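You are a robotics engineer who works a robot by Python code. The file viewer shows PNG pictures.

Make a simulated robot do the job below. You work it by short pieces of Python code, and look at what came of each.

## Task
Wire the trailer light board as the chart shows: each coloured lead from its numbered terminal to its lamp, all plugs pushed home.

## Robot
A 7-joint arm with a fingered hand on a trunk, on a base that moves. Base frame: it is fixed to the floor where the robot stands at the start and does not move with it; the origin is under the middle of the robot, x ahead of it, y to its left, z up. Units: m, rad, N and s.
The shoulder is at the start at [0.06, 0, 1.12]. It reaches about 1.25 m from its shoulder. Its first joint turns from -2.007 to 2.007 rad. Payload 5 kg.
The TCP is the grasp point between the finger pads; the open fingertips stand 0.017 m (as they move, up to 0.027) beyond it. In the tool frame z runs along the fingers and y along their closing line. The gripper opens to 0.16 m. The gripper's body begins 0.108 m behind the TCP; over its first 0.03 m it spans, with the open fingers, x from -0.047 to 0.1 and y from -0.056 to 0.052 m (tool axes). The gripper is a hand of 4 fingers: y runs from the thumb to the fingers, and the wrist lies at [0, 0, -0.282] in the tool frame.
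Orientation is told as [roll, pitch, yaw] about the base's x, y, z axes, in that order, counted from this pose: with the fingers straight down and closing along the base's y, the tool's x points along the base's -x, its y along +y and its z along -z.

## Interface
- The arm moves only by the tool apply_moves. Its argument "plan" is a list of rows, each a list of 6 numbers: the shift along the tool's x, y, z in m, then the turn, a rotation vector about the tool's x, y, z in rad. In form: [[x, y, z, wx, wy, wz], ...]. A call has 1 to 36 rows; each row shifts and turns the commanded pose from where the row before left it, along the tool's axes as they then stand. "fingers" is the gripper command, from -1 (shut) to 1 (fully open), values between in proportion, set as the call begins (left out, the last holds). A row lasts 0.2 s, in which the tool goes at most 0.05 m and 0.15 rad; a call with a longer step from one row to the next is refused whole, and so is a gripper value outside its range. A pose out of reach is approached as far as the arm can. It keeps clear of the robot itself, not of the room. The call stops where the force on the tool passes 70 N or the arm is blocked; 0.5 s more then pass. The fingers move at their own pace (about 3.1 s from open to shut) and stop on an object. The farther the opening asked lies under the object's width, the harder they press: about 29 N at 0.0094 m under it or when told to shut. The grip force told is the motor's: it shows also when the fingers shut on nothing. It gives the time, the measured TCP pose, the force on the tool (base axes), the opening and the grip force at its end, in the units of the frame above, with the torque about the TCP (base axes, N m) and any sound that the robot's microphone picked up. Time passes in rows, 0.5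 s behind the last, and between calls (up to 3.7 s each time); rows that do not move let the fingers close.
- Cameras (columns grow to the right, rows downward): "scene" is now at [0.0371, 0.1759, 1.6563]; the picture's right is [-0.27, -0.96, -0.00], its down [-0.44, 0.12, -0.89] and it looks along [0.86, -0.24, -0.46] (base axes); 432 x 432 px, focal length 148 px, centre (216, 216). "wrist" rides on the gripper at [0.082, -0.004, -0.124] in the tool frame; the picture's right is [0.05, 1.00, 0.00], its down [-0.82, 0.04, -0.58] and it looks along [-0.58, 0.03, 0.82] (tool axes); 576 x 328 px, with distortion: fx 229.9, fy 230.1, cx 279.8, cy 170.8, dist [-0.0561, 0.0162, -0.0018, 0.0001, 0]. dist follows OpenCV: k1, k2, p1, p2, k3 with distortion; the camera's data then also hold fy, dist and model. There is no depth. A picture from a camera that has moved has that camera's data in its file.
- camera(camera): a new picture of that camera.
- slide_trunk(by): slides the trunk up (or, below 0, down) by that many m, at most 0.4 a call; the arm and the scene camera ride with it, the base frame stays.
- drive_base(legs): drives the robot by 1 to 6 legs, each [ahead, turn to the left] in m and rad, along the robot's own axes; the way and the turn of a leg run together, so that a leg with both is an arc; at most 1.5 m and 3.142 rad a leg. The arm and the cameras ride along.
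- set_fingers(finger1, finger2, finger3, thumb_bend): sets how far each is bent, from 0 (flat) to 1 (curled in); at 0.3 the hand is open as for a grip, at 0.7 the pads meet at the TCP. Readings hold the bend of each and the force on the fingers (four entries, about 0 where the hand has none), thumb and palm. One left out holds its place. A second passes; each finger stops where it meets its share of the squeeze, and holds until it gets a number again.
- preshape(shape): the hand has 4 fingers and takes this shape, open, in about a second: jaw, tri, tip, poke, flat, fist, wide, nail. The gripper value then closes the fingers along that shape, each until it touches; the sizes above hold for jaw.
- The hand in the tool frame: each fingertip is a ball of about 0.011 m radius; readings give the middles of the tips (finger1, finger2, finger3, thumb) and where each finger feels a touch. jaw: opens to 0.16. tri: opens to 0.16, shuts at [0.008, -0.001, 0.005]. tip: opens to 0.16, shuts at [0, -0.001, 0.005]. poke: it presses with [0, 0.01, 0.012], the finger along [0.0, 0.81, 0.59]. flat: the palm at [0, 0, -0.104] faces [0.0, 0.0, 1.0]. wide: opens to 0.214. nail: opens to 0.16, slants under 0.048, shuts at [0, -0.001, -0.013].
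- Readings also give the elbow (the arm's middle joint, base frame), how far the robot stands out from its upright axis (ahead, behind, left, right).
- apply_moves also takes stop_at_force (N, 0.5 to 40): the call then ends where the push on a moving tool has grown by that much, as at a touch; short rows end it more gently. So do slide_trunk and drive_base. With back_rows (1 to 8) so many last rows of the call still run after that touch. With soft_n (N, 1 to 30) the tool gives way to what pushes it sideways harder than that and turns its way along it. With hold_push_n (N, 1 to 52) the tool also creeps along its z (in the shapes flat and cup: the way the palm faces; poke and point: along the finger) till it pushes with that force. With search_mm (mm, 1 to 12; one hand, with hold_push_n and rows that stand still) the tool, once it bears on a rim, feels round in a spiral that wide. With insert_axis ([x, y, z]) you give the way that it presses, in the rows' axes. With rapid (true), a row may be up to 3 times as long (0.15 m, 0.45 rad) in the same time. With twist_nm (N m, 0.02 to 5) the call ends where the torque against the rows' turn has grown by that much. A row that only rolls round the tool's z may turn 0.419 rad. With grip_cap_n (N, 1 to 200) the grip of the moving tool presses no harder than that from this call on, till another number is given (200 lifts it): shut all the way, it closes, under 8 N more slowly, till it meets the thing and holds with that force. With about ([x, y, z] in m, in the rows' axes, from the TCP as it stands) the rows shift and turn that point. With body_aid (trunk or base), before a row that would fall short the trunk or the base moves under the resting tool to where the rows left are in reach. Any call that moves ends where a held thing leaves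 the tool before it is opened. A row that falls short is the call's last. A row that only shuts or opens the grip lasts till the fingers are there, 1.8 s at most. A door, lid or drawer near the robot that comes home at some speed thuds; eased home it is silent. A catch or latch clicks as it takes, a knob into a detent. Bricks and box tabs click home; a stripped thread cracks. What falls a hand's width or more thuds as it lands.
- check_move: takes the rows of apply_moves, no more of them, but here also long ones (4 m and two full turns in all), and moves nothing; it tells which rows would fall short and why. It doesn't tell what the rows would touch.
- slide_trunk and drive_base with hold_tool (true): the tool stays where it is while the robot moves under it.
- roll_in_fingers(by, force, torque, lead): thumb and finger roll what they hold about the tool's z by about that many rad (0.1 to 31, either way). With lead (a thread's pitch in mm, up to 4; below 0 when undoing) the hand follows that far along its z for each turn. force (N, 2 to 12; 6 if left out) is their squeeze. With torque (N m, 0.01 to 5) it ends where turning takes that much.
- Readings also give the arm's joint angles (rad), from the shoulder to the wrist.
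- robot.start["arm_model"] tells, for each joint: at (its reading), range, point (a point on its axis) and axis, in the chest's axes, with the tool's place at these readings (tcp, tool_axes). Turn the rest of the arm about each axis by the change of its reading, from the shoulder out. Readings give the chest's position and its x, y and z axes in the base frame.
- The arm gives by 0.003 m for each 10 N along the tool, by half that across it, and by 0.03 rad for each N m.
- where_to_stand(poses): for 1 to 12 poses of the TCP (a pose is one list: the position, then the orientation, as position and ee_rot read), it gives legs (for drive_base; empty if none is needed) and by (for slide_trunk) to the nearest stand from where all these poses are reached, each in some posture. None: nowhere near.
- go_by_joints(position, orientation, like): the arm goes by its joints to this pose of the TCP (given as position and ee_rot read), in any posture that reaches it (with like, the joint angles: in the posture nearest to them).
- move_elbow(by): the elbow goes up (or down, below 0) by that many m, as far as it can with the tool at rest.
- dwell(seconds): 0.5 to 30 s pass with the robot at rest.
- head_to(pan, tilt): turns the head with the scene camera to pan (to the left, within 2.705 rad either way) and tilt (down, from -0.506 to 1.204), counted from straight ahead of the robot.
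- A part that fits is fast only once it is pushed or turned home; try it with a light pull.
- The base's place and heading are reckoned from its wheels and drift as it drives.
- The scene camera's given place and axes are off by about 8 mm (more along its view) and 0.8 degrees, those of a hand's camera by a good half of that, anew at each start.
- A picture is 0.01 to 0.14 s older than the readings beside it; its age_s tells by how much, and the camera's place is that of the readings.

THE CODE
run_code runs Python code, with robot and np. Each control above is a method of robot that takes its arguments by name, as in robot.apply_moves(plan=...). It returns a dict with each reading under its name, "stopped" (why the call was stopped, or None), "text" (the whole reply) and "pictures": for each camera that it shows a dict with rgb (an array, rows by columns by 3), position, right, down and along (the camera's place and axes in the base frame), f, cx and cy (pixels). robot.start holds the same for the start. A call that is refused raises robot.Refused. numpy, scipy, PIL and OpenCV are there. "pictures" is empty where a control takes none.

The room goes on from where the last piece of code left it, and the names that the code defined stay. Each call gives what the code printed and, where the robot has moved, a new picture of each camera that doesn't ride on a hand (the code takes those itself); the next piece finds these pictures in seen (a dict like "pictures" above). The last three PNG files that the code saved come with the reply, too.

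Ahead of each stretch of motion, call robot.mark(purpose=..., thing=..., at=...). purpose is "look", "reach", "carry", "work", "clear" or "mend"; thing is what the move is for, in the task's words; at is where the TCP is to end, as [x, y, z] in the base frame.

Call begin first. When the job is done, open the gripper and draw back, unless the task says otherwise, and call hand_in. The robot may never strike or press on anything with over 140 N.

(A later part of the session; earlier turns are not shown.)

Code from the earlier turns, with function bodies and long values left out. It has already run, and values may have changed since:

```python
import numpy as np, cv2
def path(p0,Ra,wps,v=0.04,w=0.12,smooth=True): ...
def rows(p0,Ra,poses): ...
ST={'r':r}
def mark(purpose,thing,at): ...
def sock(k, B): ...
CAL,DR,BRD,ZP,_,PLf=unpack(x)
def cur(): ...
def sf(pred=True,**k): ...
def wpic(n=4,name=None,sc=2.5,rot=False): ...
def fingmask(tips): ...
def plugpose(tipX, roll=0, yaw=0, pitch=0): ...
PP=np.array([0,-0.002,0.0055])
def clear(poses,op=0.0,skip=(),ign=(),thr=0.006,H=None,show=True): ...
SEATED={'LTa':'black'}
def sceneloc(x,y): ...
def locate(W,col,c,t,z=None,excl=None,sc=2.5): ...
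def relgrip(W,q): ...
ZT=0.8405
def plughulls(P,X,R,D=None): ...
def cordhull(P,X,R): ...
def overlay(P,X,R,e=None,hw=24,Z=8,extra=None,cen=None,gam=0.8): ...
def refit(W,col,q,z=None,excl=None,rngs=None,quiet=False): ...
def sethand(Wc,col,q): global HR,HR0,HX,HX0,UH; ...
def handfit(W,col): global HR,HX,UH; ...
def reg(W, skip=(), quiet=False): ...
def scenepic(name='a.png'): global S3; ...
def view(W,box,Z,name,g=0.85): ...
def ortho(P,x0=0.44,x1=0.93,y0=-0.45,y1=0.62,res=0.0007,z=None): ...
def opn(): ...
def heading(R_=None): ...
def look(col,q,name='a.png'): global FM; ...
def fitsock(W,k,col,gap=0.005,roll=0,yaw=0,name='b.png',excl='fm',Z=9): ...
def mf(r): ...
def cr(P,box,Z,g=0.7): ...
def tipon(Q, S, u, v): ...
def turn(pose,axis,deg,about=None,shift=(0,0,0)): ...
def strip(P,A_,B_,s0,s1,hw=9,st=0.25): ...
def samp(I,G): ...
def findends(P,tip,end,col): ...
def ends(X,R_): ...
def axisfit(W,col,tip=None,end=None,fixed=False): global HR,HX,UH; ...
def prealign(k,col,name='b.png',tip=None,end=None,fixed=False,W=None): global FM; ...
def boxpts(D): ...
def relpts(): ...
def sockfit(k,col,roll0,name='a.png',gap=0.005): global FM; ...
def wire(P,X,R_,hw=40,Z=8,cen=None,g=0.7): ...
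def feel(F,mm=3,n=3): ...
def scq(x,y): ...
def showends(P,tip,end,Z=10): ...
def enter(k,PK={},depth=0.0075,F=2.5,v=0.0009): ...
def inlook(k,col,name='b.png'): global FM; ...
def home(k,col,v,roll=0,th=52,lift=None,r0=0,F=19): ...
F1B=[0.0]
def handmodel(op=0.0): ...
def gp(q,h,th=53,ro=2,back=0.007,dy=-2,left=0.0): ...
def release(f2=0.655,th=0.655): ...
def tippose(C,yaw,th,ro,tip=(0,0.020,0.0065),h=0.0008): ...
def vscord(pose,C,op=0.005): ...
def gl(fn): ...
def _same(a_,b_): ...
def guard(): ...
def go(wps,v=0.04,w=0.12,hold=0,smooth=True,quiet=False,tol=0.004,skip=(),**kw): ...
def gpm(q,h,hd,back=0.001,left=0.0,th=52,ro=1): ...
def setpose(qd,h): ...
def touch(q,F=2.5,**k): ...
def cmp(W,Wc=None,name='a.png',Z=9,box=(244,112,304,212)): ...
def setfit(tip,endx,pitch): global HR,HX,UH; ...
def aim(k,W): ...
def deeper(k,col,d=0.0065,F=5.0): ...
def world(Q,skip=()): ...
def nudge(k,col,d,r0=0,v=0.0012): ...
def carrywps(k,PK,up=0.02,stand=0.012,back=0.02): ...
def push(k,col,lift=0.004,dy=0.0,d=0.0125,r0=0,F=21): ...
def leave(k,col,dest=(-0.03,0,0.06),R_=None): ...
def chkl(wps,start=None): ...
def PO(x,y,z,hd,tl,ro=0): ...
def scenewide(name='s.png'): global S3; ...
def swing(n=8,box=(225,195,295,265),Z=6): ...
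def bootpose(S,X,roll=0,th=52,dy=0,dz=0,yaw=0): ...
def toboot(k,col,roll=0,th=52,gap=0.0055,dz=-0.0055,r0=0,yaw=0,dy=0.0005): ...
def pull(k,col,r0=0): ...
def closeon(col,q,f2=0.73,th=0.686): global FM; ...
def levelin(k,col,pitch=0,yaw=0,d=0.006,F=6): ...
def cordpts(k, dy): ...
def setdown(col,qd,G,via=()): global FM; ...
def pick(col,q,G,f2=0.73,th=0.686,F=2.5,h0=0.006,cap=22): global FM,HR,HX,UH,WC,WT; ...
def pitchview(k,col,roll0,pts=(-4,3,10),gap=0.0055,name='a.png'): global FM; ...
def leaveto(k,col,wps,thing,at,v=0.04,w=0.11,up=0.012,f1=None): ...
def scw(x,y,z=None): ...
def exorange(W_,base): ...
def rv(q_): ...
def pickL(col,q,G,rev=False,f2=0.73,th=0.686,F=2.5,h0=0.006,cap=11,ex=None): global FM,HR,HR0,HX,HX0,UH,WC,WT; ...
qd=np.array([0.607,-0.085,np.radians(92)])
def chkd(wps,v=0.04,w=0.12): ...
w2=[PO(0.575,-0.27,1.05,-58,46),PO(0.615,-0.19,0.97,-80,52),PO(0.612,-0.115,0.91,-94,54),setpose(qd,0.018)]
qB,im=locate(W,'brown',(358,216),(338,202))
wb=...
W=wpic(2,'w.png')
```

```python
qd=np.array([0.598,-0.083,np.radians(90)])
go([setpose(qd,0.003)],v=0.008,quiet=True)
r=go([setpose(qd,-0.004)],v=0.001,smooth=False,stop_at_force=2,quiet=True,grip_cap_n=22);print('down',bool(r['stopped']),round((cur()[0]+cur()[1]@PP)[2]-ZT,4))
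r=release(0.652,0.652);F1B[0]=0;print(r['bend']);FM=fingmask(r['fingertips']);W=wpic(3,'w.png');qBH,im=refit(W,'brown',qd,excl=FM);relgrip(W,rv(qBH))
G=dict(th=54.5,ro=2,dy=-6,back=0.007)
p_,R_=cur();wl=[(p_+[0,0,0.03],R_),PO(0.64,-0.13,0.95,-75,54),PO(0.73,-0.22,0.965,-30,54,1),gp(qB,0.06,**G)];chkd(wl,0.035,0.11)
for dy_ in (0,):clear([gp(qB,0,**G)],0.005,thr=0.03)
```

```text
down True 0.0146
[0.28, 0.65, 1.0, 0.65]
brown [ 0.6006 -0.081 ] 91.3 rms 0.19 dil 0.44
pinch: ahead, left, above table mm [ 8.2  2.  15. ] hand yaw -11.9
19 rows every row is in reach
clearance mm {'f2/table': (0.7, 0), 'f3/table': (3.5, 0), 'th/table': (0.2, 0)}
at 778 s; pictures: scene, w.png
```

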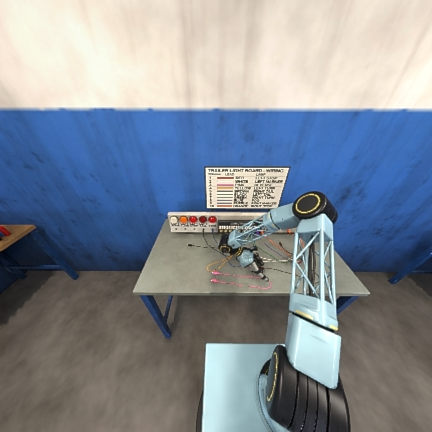

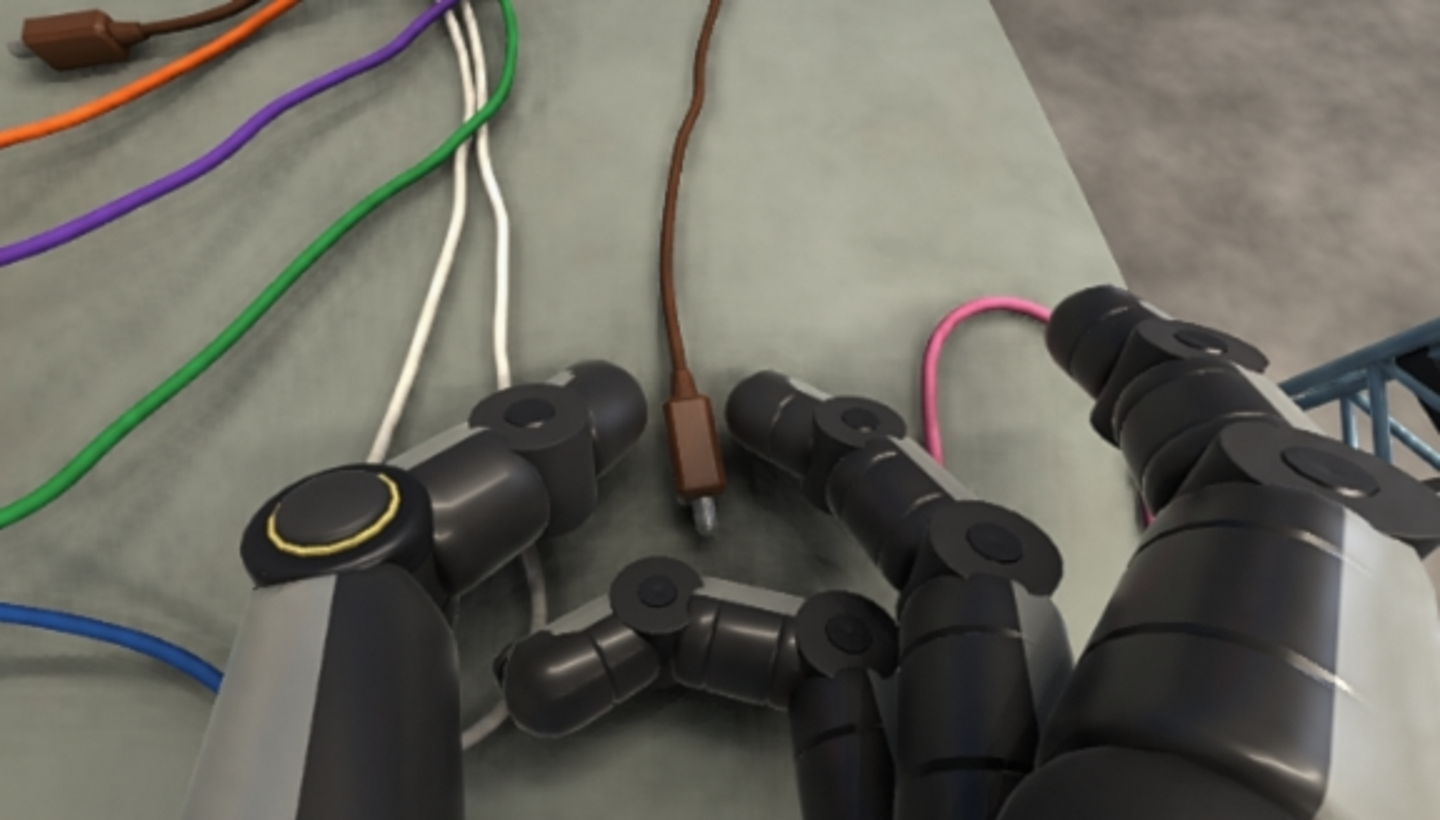

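```python
mark('reach','brown lead plug for RIGHT TAIL',gp(qB,0,**G)[0])
r=go(wl,v=0.035,w=0.11);print(r['bend']);W,q=look('brown',qB)
```

```text
t 782.2 p [ 0.7915 -0.275   0.9176] F [ 0.9  0.6 -0.1] gap 0.1386 grip 0.1 ff [0.0, 0.0, 0.0, 0.0, 0.1, 0.0] q [1.279, 0.956, 0.967, 2.089, 0.147, -0.37, 0.565] stop None ["joints allow a turn about the tool's z of: [3.491, -6.283]", 'stops so far: 1, the hardest at 83 N']
  est [ 0.7914 -0.2759  0.917 ] err [0.0006 0.0007 0.0005] 0.0039
[0.0, 0.65, 1.0, 0.65]
brown [ 0.8023 -0.274 ] 4.5 rms 0.1 dil -0.05
pinch: ahead, left, above table mm [-6.2 -0.6 72.6] hand yaw -5.3
at 782 s; pictures: scene, a.png
```

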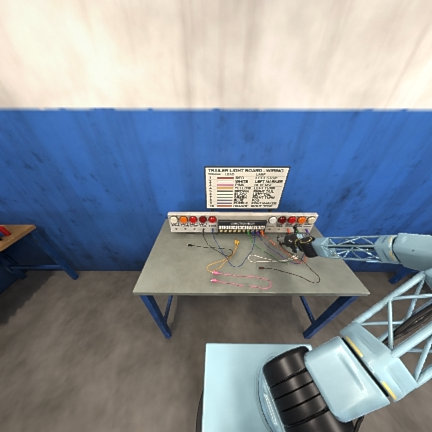

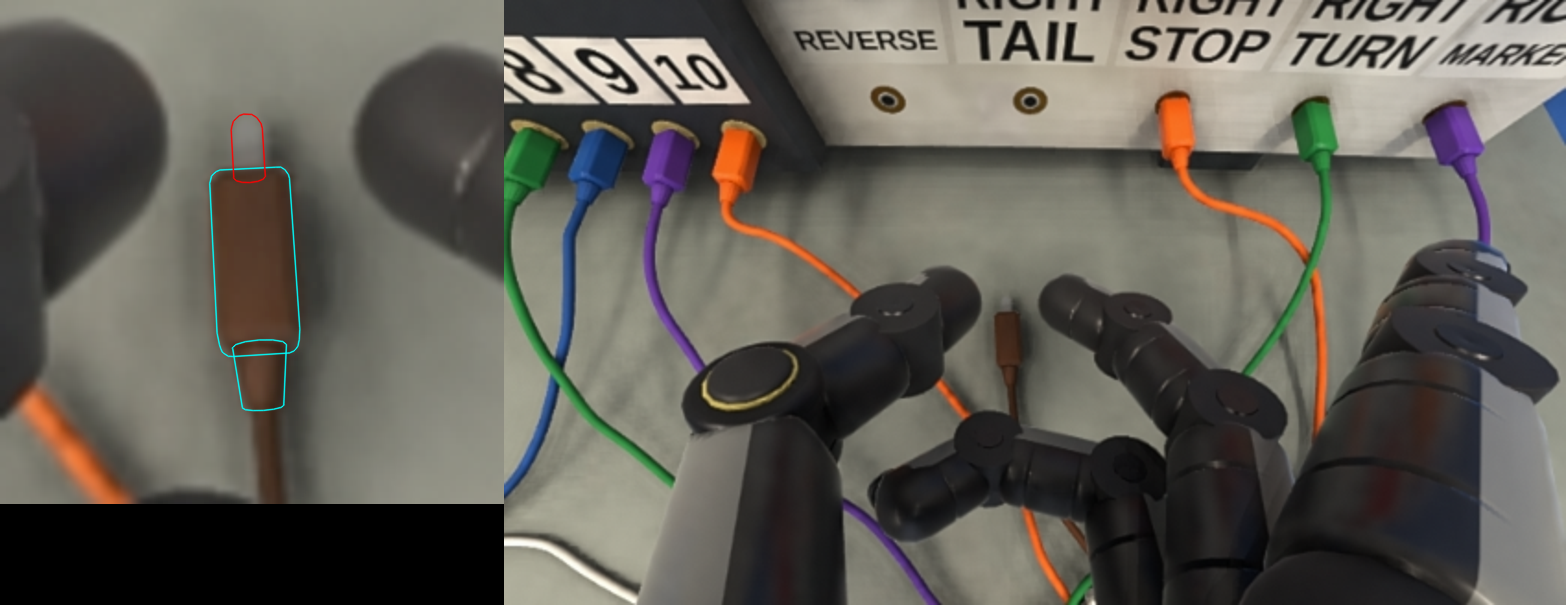

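```python
G=dict(th=52.7,ro=2,dy=-6,back=0.007)
q,r=pick('brown',q,G,h0=0.006)
```

```text
brown [ 0.8025 -0.2715] 4.7 rms 0.14 dil 0.11
pinch: ahead, left, above table mm [-8.2 -1.1 20.8] hand yaw -6.2
touch 12.4 [0.0, 0.5, 0.0, 0.0, 0.1, 0.0] [-0.3 -0.7  1.3]
t 787.2 p [ 0.7909 -0.2738  0.8574] F [0.2 1.9 1.5] gap 0.1329 grip 5.3 ff [0.1, 4.8, 0.0, 0.1, 6.2, 0.1] q [1.234, 1.047, 0.906, 2.066, 0.119, -0.417, 0.545] stop None ['mean force: [-0.37, 0.07, 0.98]', 'touch: [-, [-0.0006, 0.0063, 0.0052], -, [-0.0021, -0.0086, 0.0091]]', 'stops so far: 1, the hardest at 83 N']
   [[0.0291, 0.1268, -0.0165], [-0.0001, 0.0143, 0.0041], [-0.0295, -0.0262, -0.0535], [-0.0007, -0.0167, 0.0055]] [0.0, 0.68, 1.0, 0.69]
t 788.5 p [ 0.7915 -0.2742  0.8581] F [-0.9  0.8  2.5] gap 0.135 grip 6.6 ff [0.0, 6.1, 0.0, 0.0, 7.7, 0.1] q [1.232, 1.045, 0.906, 2.068, 0.12, -0.419, 0.545] stop None ['mean force: [-0.11, 0.13, 0.97]', 'touch: [-, [-0.0008, 0.0036, 0.0047], -, [-0.0019, -0.0096, 0.0081]]', 'stops so far: 1, the hardest at 83 N']
   [[0.0291, 0.1268, -0.0165], [-0.0002, 0.013, 0.0057], [-0.0295, -0.0262, -0.0535], [0.0, -0.0191, 0.0057]] [0.0, 0.69, 1.0, 0.68]
t 789.4 p [ 0.7897 -0.2726  0.8563] F [-0.4  0.5 -0.5] gap 0.1342 grip 7.0 ff [0.0, 6.7, 0.0, 0.0, 6.7, 0.0] q [1.232, 1.045, 0.906, 2.066, 0.12, -0.419, 0.545] stop None ['mean force: [-0.47, 0.13, 0.9]', 'touch: [-, [-0.0013, 0.0048, 0.0044], -, [-0.0003, -0.0085, 0.004]]', 'stops so far: 1, the hardest at 83 N']
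   [[0.0291, 0.1268, -0.0165], [-0.0002, 0.013, 0.0057], [-0.0295, -0.0262, -0.0535], [-0.0001, -0.0175, 0.0017]] [0.0, 0.69, 1.0, 0.66]
pinch: ahead, left, above table mm [-6.3 -0.7 12.3] hand yaw -9.0
brown [ 0.8025 -0.2702] 7.7 rms 0.1 dil 0.14
ends [266.5 128.4] [274.5 192.6] len 64.64 slide,side [-0.9 -0. ] yaw,pitch [-0.  -0.7]
at 789 s; pictures: scene, a.png
```

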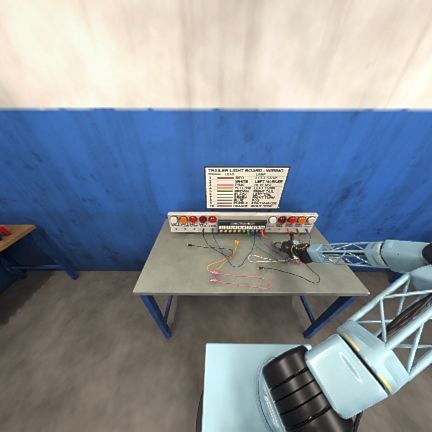

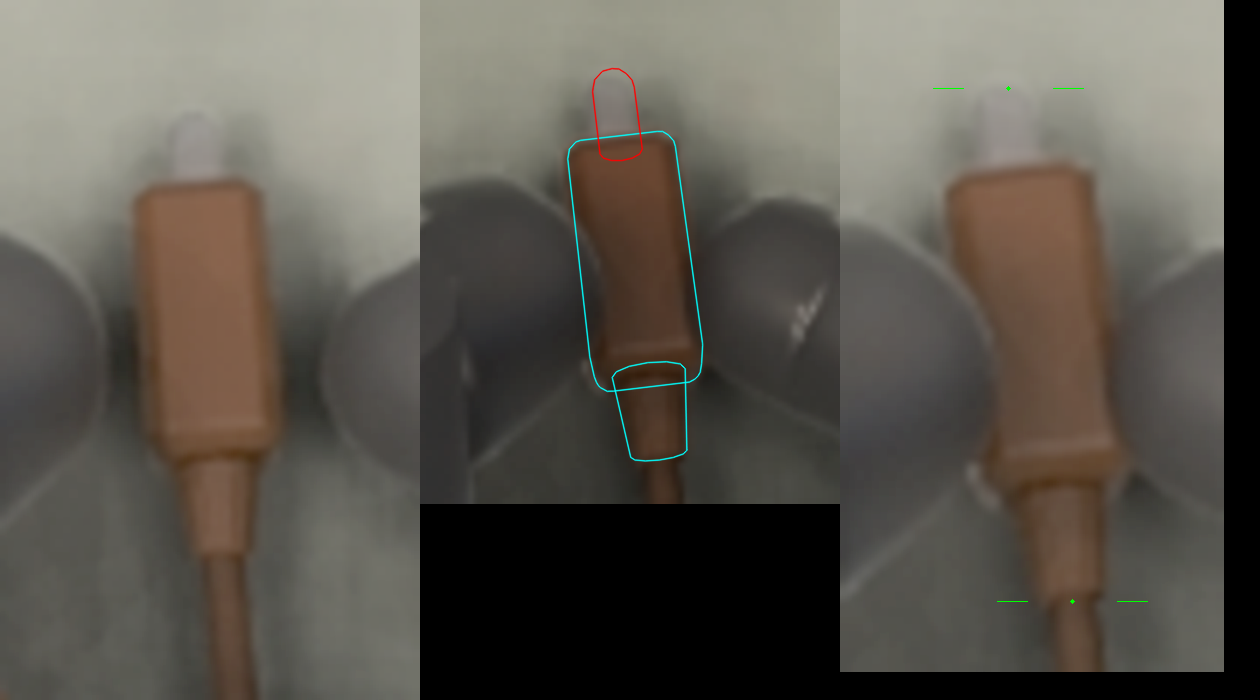

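```python
k='RTa';col='brown';PK=dict(pitch=1)
wp_=carrywps(k,PK,0.016,stand=0.014,back=0.008);mark('carry','brown lead plug to RIGHT TAIL',wp_[-1][0])
r=go(wp_,v=0.012,w=0.07);W=prealign(k,col);cmp(W)
```

```text
t 791.9 p [ 0.8613 -0.2863  0.9041] F [-0.2 -0.5 -0.6] gap 0.1342 grip 6.7 ff [0.0, 6.8, 0.0, 0.1, 6.7, 0.1] q [1.075, 0.963, 0.855, 1.944, 0.316, -0.449, 0.597] stop None ['touch: [-, [-0.001, 0.0057, 0.004], -, [0.0003, -0.0075, 0.0039]]', "joints allow a turn about the tool's z of: [3.142, -6.283]", 'stops so far: 1, the hardest at 83 N']
  est [ 0.8615 -0.2854  0.9042] err [-0.0001 -0.0017 -0.0002] 0.0064
ends [264.9 127.6] [274.6 192.5] len 65.62 slide,side [-1.   0.3] yaw,pitch [1.4 1.9]
reg ['REV', 'RTa'] res 0.07 shift mm [ 0.9 -0.6 -0.3]
tip-socket mm [-12.5  -0.7   0.8] yaw,pitch [1.  3.4] tilt 54.3
at 792 s; pictures: scene, b.png, a.png
```

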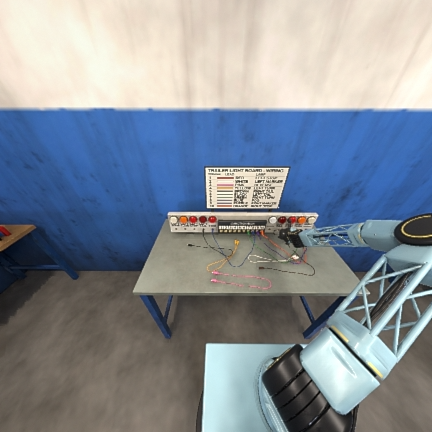

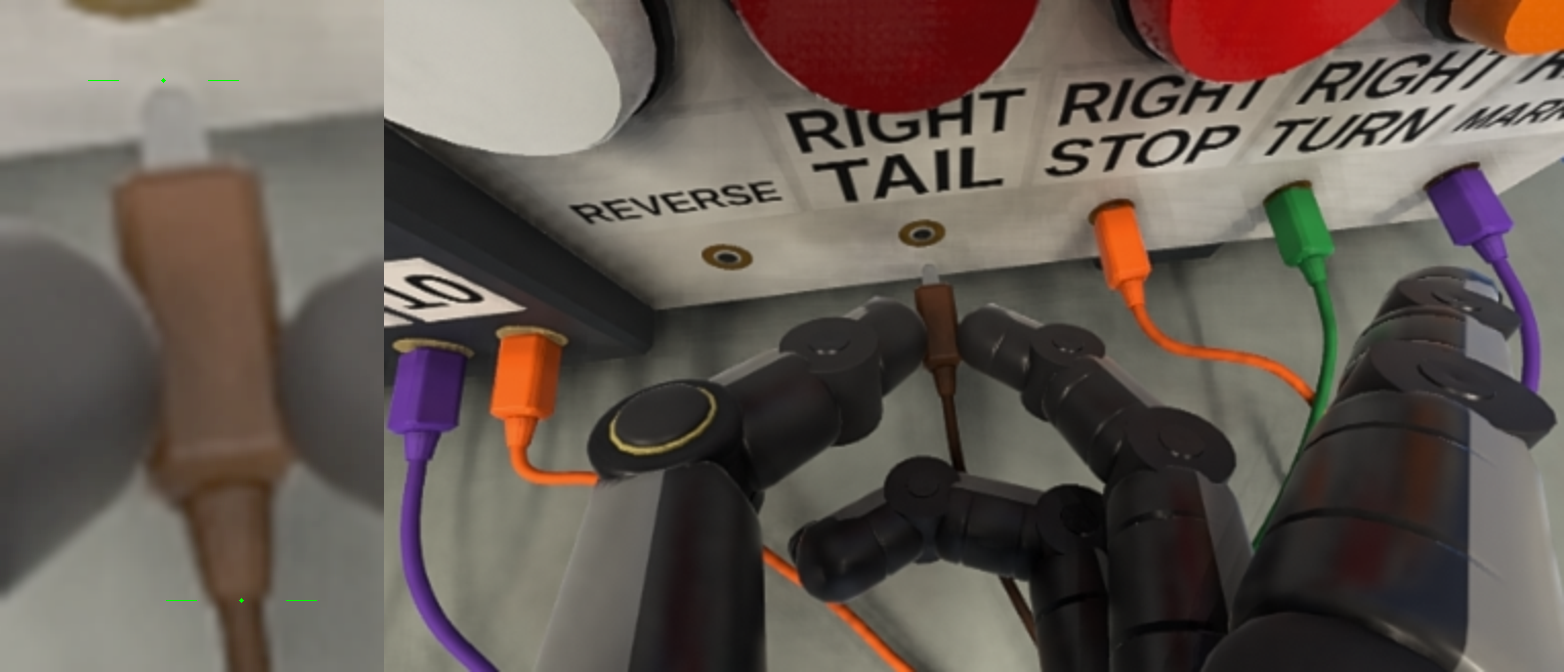

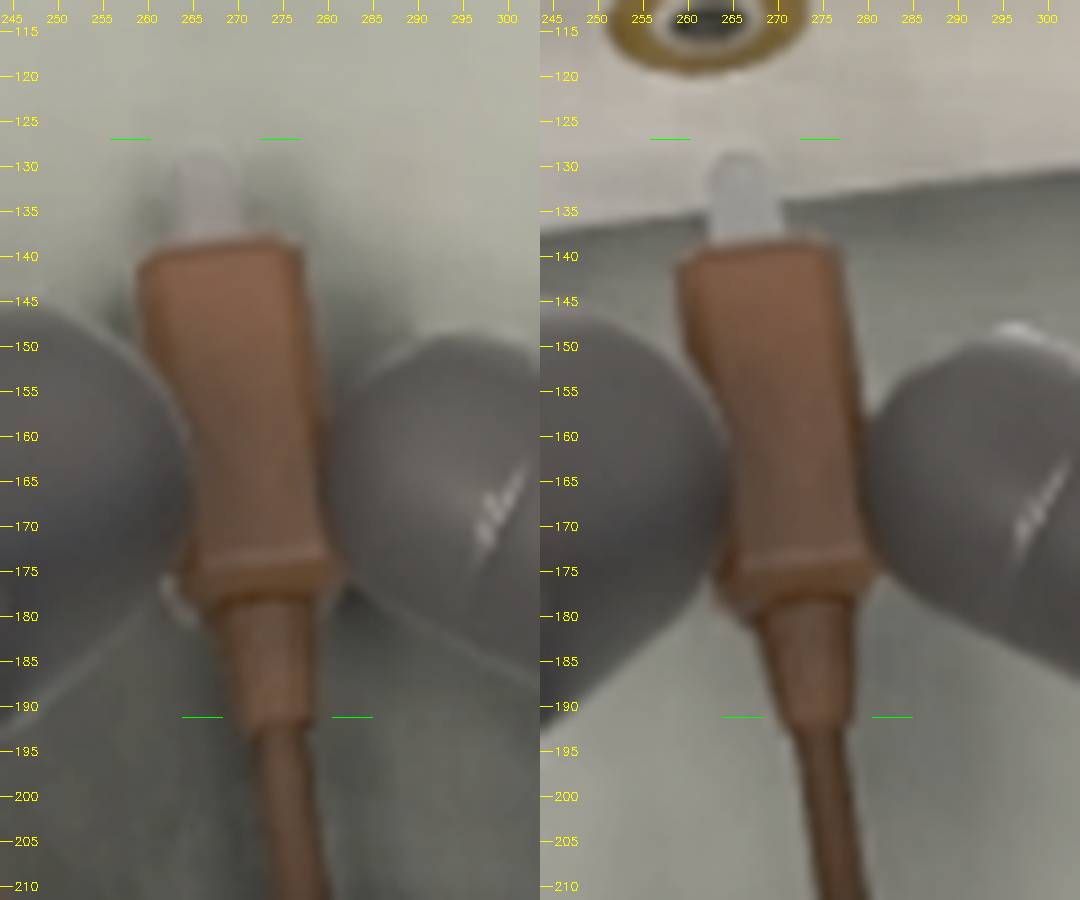

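```python
setfit(np.array([265.4,128.2]),274.7,0.6);aim(k,W)
mark('work','brown lead plug into RIGHT TAIL',plugpose(sock(k,BRD),**PK)[0])
r=enter(k,PK,depth=0.0065,F=2.5);o_=inlook(k,col);cmp(o_[0])
```

```text
slide,side [-1.1  0.2] yaw 1.1 (array([265.4, 128.2]), array([274.7   , 192.7062]))
reg ['REV', 'RTa'] res 0.07 shift mm [ 0.9 -0.6 -0.3]
tip-socket mm [-12.7  -1.    0.2] yaw,pitch [0.7 2.1] tilt 54.3
stopped [-1.  -0.4 -0.9] [0.0, 7.1, 0.0, 0.0, 7.0, 0.0] tip [ 3.1 -0.1  0.1] ['touch: [-, [-0.0016, 0.0047, 0.0039], -, [-0.001, -0.0081, 0.0034]]']
few rings ['REV']
RTa gap 7.4 yaw 0.4 pitch 1.2 boot-socket [-44.   -0.4  -0.9] rigid tip [ 3.6 -0.2  0.1] boot moved px [-0.2  0.4] rings 1
at 795 s; pictures: scene, b.png, a.png
```

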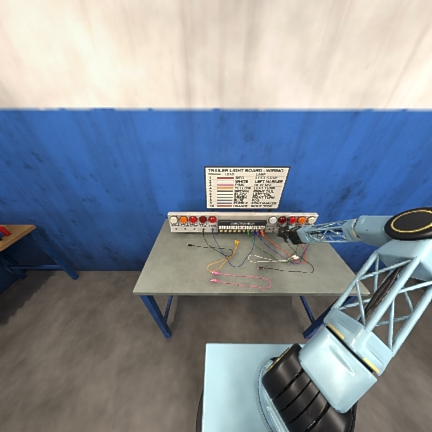

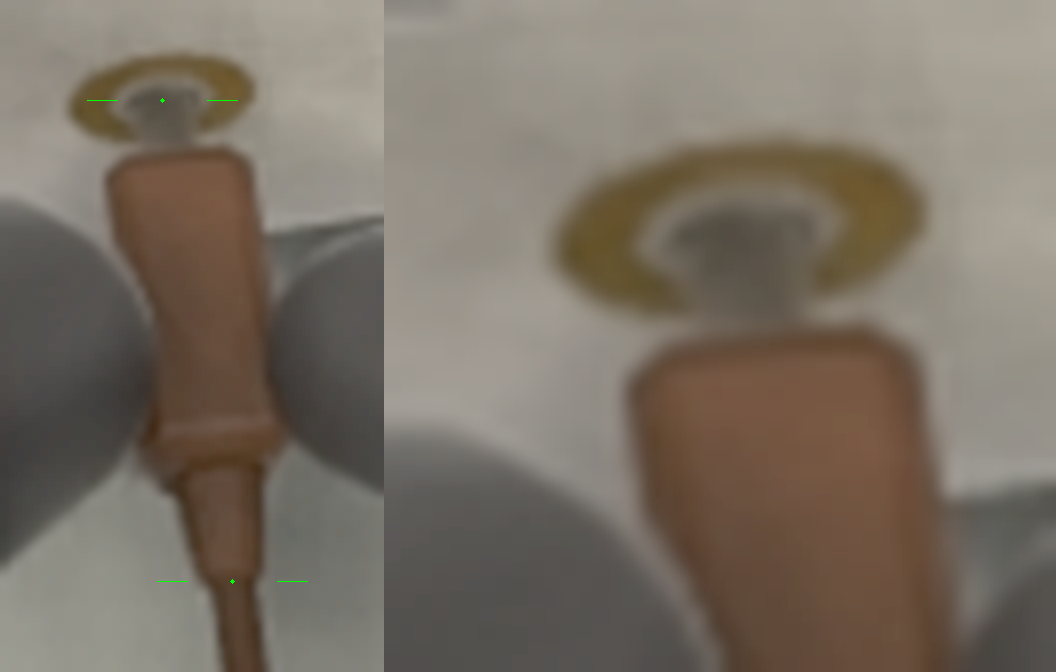

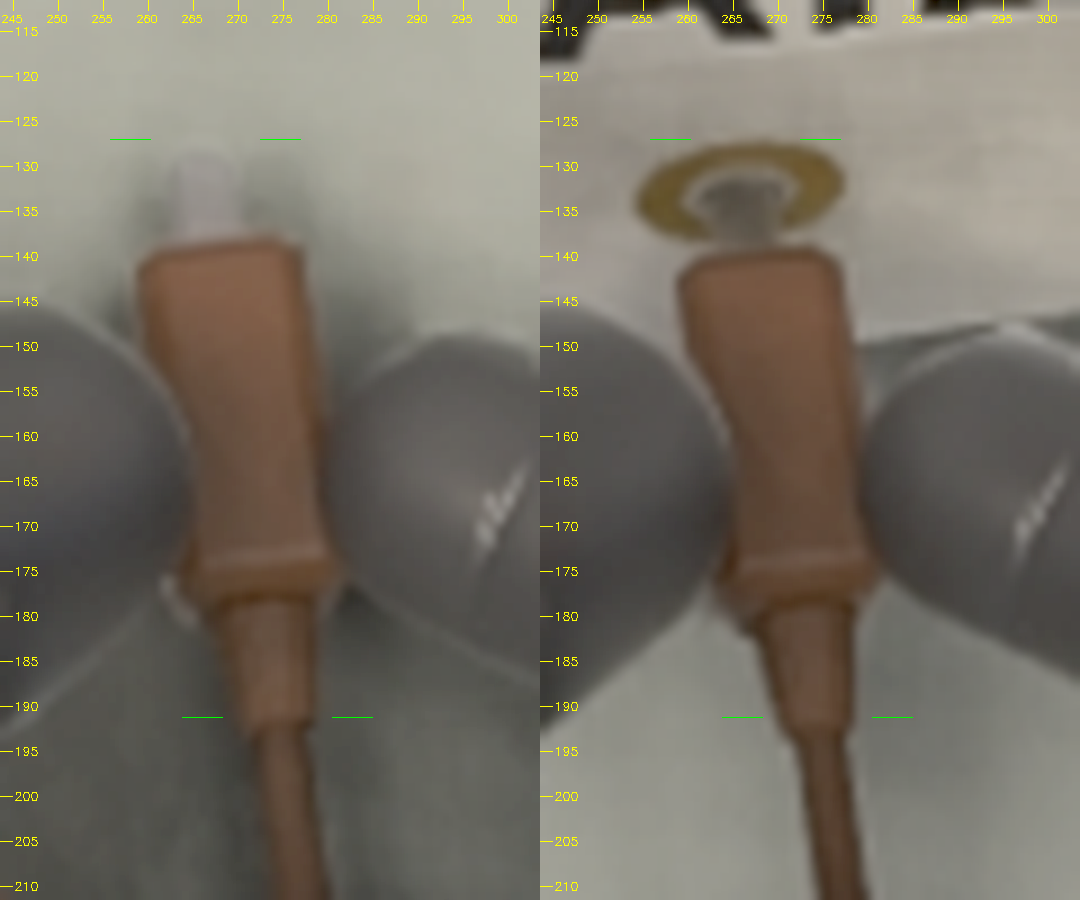

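```python
r,gap=levelin(k,col,0.3,0,0.0058,5)
```

```text
stopped [-0.4 -0.8  0.2] [0.0, 7.5, 0.0, 0.0, 7.2, 0.0] ['touch: [-, [-0.0012, 0.0047, 0.004], -, [-0.0005, -0.0086, 0.0035]]']
few rings ['REV']
RTa gap 6.2 yaw 1.3 pitch -0.6 boot-socket [-42.8  -1.    0.4] rigid tip [ 4.6 -0.7  0.9] boot moved px [-0.1  0.1] rings 1
at 797 s; pictures: scene, b.png
```

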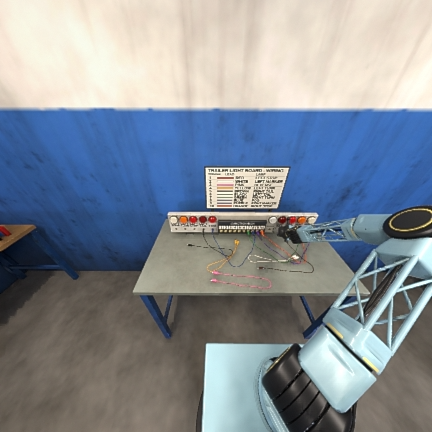

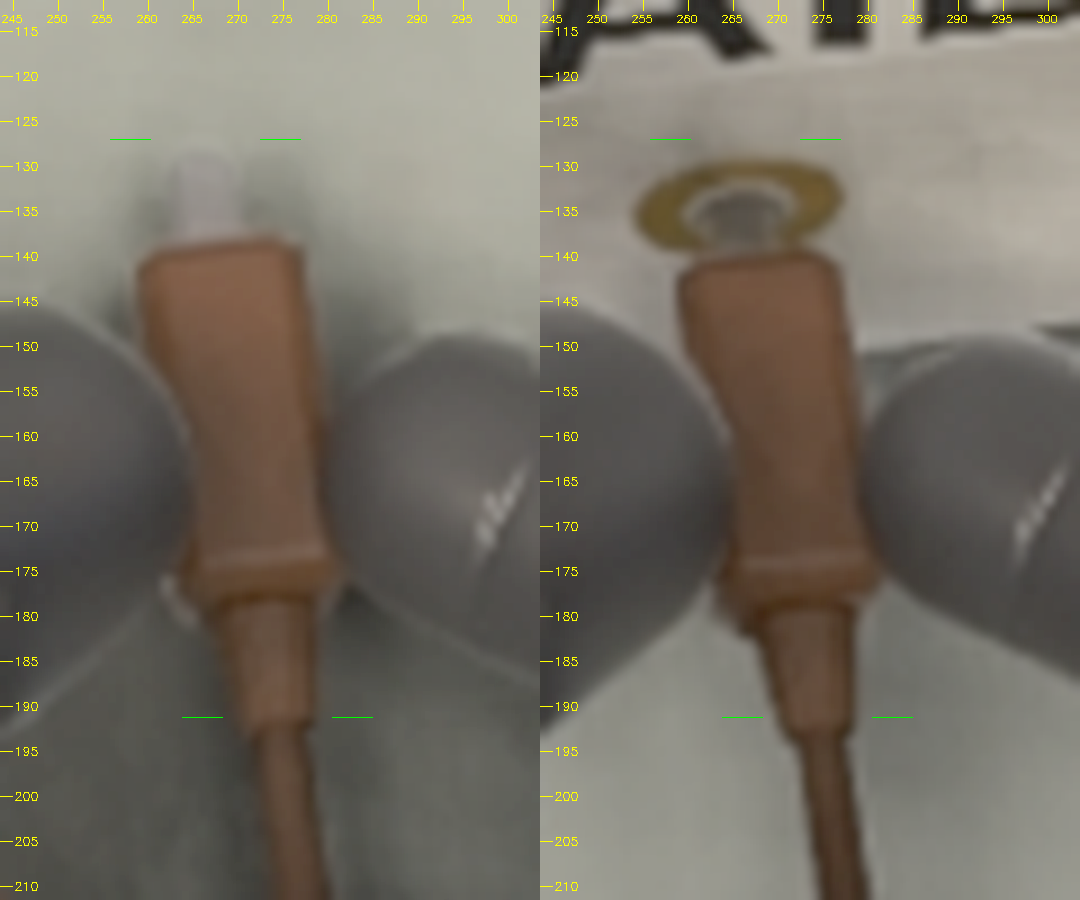

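```python
v=toboot(k,col,roll=0,gap=0.006,dz=-0.0055,r0=0,yaw=-2)
```

```text
[ 0.4  1.  -0.6] [0.1, 0.0, 0.1, 0.0, 0.1, 0.0] 0.66 0.655
few rings ['REV']
RTa gap 5.5 yaw,pitch,roll [-2.9  6.9  7.5] side -0.2 rms 0.12 dil -0.04 PC-S [-40.5   0.1  -5.5] rings 1
at 800 s; pictures: scene, a.png
```

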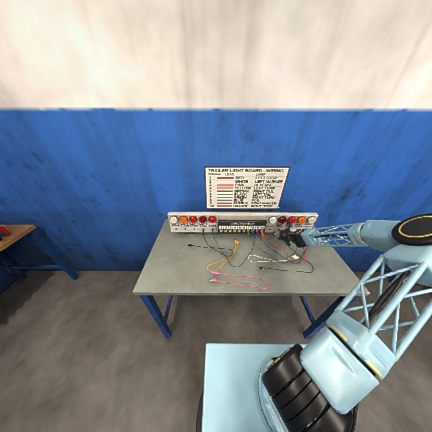

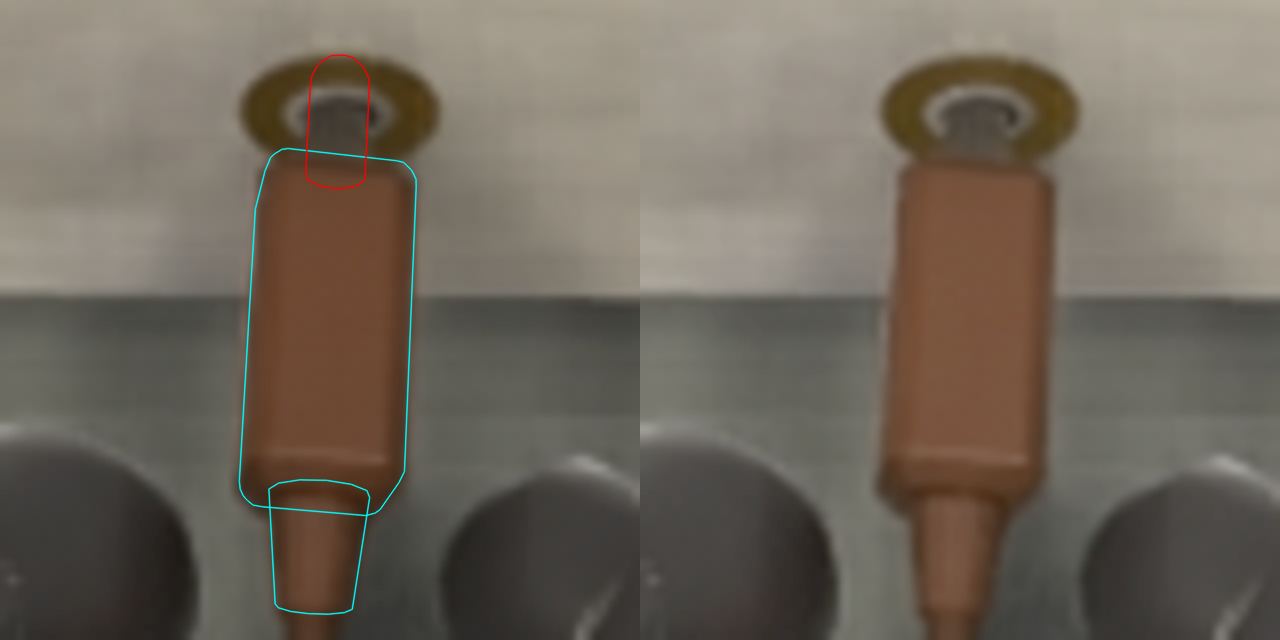

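```python
r=sf(finger2=0.745,thumb_bend=0.70)
r,v,snap=push(k,col,lift=0.004,dy=-0.0006,r0=0,d=0.0135)
```

```text
t 800.8 p [ 0.8636 -0.2816  0.8907] F [-2.1 -1.5 -0.4] gap 0.1273 grip 8.8 ff [0.0, 11.8, 0.0, 0.0, 5.9, 0.0] q [1.066, 0.97, 0.826, 1.902, 0.271, -0.33, 0.531] stop None ['mean force: [-0.89, -1.05, -0.23]', 'touch: [-, [0.0056, 0.0053, 0.0071], -, [0.0056, -0.0051, 0.0049]]', 'stops so far: 1, the hardest at 83 N']
   [[0.03, 0.127, -0.0163], [0.0002, 0.0089, 0.0013], [-0.0295, -0.0262, -0.0535], [0.0001, -0.0104, 0.0038]] [0.0, 0.72, 1.0, 0.36]
SNAP [-8.  -3.9 -2.7] [0.1, 13.0, 0.0, 0.1, 2.2, 0.1] True ['touch: [-, [0.0061, 0.0018, 0.0086], -, [0.0061, -0.0111, 0.0065]]', 'heard: snap']
few rings ['REV']
RTa gap -0.2 yaw,pitch,roll [-3.3 -6.8  0.1] side 0.3 rms 0.18 dil 1.12 PC-S [-35.4  -4.5  -4.1] rings 1
at 804 s; pictures: scene, a.png
```

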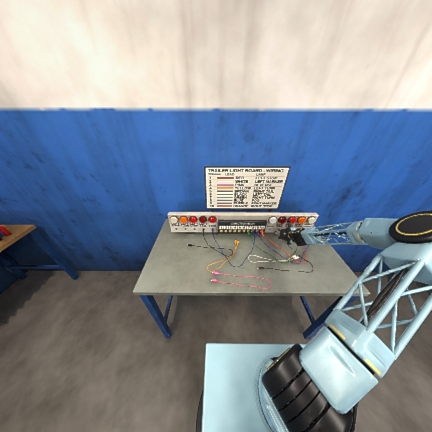

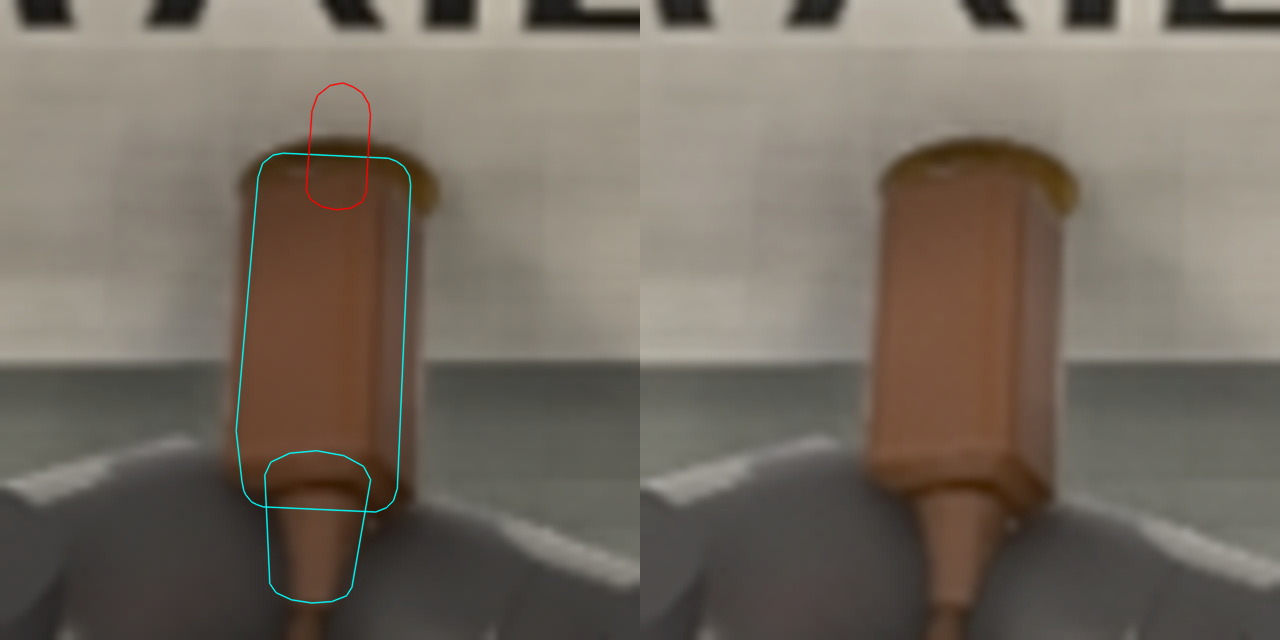

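```python
SEATED[k]=col
r,v=pull(k,col,-20)
W=wpic(3,'w.png');scenepic('s.png')
```

```text
pull [ 5.2 -3.  -2. ] [0.0, 2.7, 0.1, 0.0, 0.3, 0.0] []
few rings ['REV']
RTa gap 0.1 yaw,pitch,roll [-6.7 -6.2  2.4] side 0.7 rms 0.18 dil 1.15 PC-S [-36.8  -4.2  -4.2] rings 1
at 805 s; pictures: scene, a.png, w.png, s.png
```

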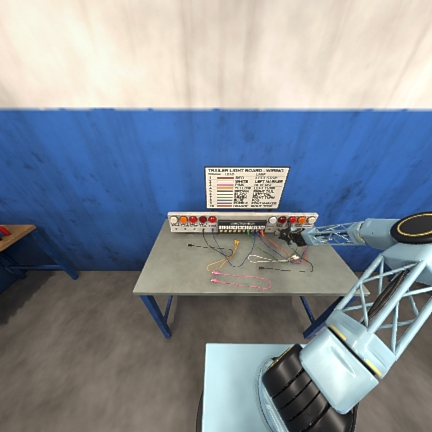

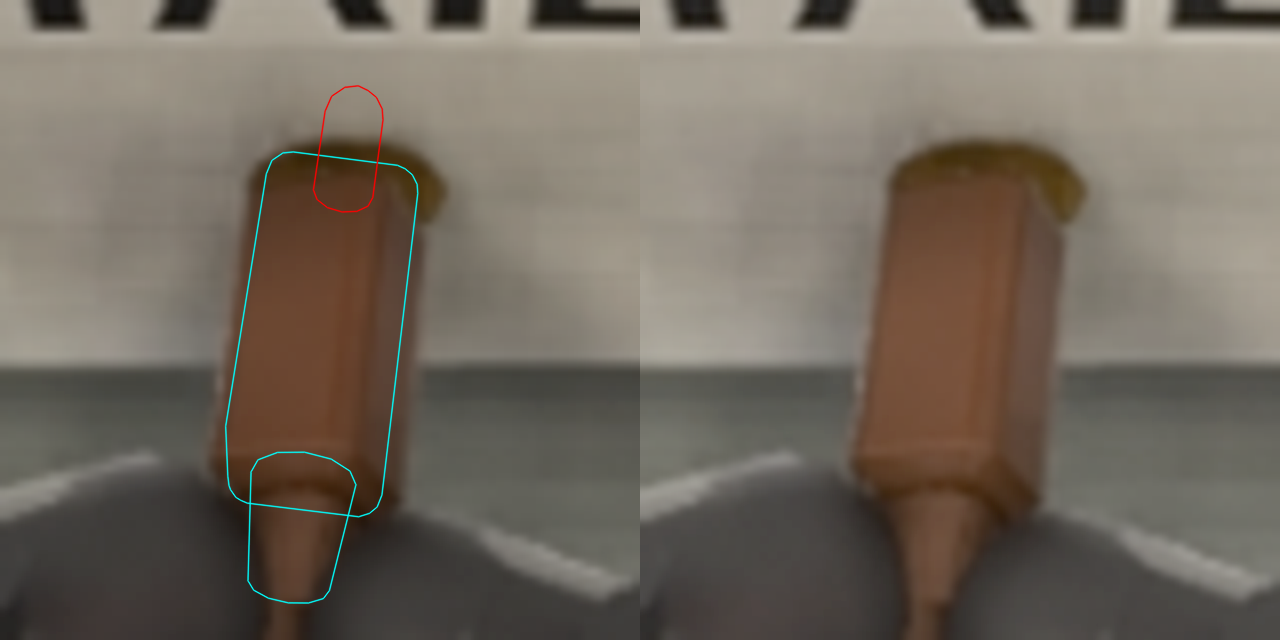

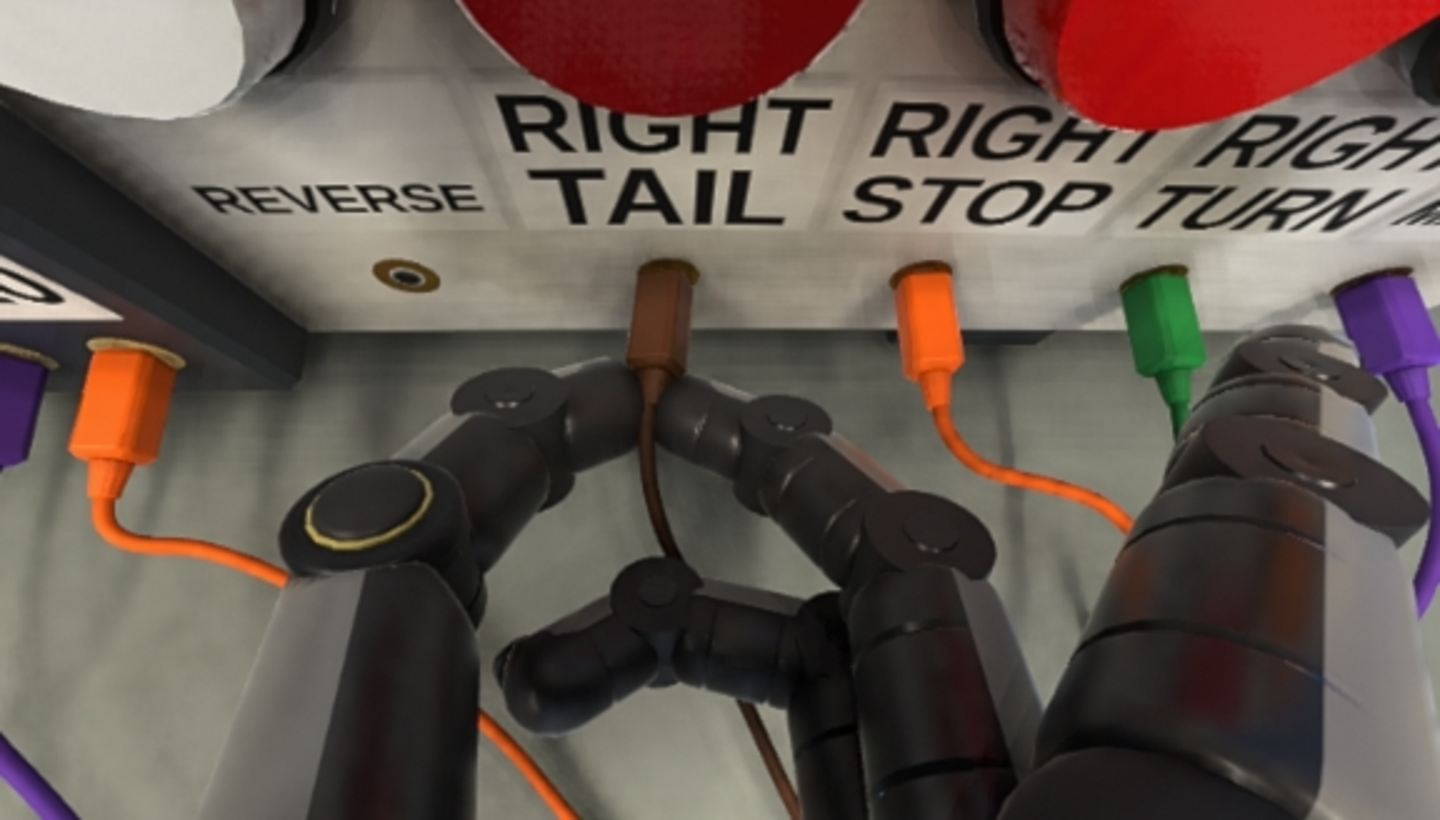

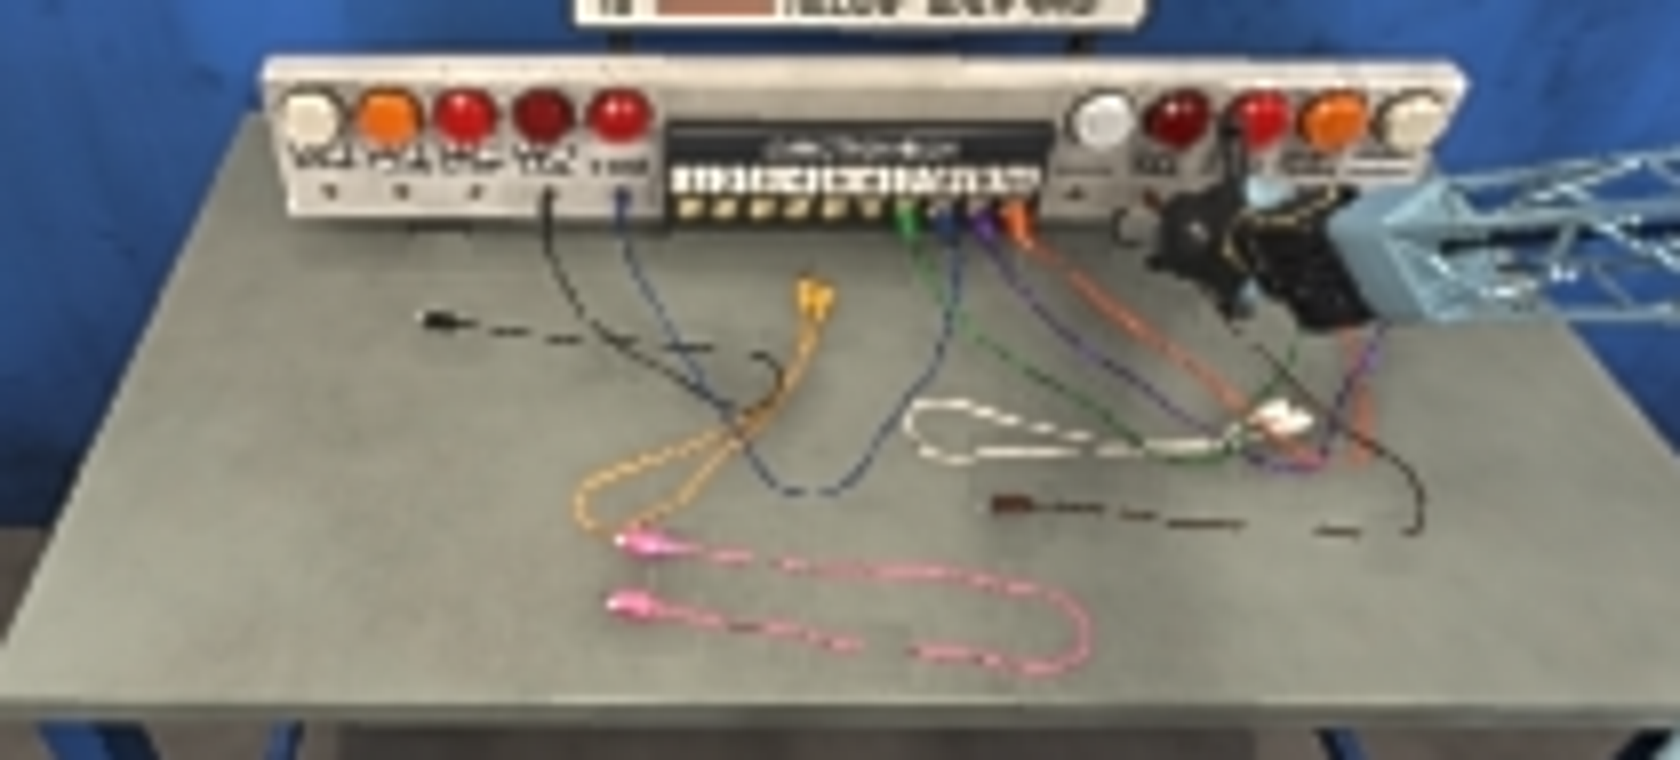

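```python
qK=np.r_[scq(437,320),np.radians(88)];print(qK)
G=dict(th=54,ro=2,dy=-8,back=0.004)
pa,Ra_=cur();mark('clear','brown lead plug in RIGHT TAIL',pa+[-0.02,0,0.035]);r=release(0.645,0.645)
go([(pa+[-0.005,0.003,0.012],Ra_),(pa+[-0.022,0.004,0.04],Ra_)],v=0.02,tol=0.008,skip=(k,),quiet=True,grip_cap_n=22,smooth=False)
Wv=wpic(4);view(Wv,(130,60,576,260),3.5,'b.png')
wl=[PO(0.775,-0.15,1.0,10,54),PO(0.755,0.10,1.02,40,54),PO(0.77,0.32,0.99,70,54,1),gp(qK,0.08,**G)]
F1B[0]=0.5;chkd(wl,0.045,0.11);clear(path(*cur(),wl),0.005,thr=0.03);clear([gp(qK,0,**G)],0.005,thr=0.03)
```

```text
[0.7893 0.3906 1.5359]
19 rows every row is in reach
clearance mm {'f1/lamp': (5.6, 20), 'f2/lamp': (29.3, 20), 'f2/plugs': (24.2, 0)}
clearance mm {'f1/table': (22.6, 0), 'f1/plugs': (26.7, 0), 'f2/table': (0.6, 0), 'f2/plugs': (14.4, 0), 'f3/table': (4.0, 0), 'f3/plugs': (27.6, 0), 'th/table': (0.2, 0)}
at 807 s; pictures: scene, b.png
```

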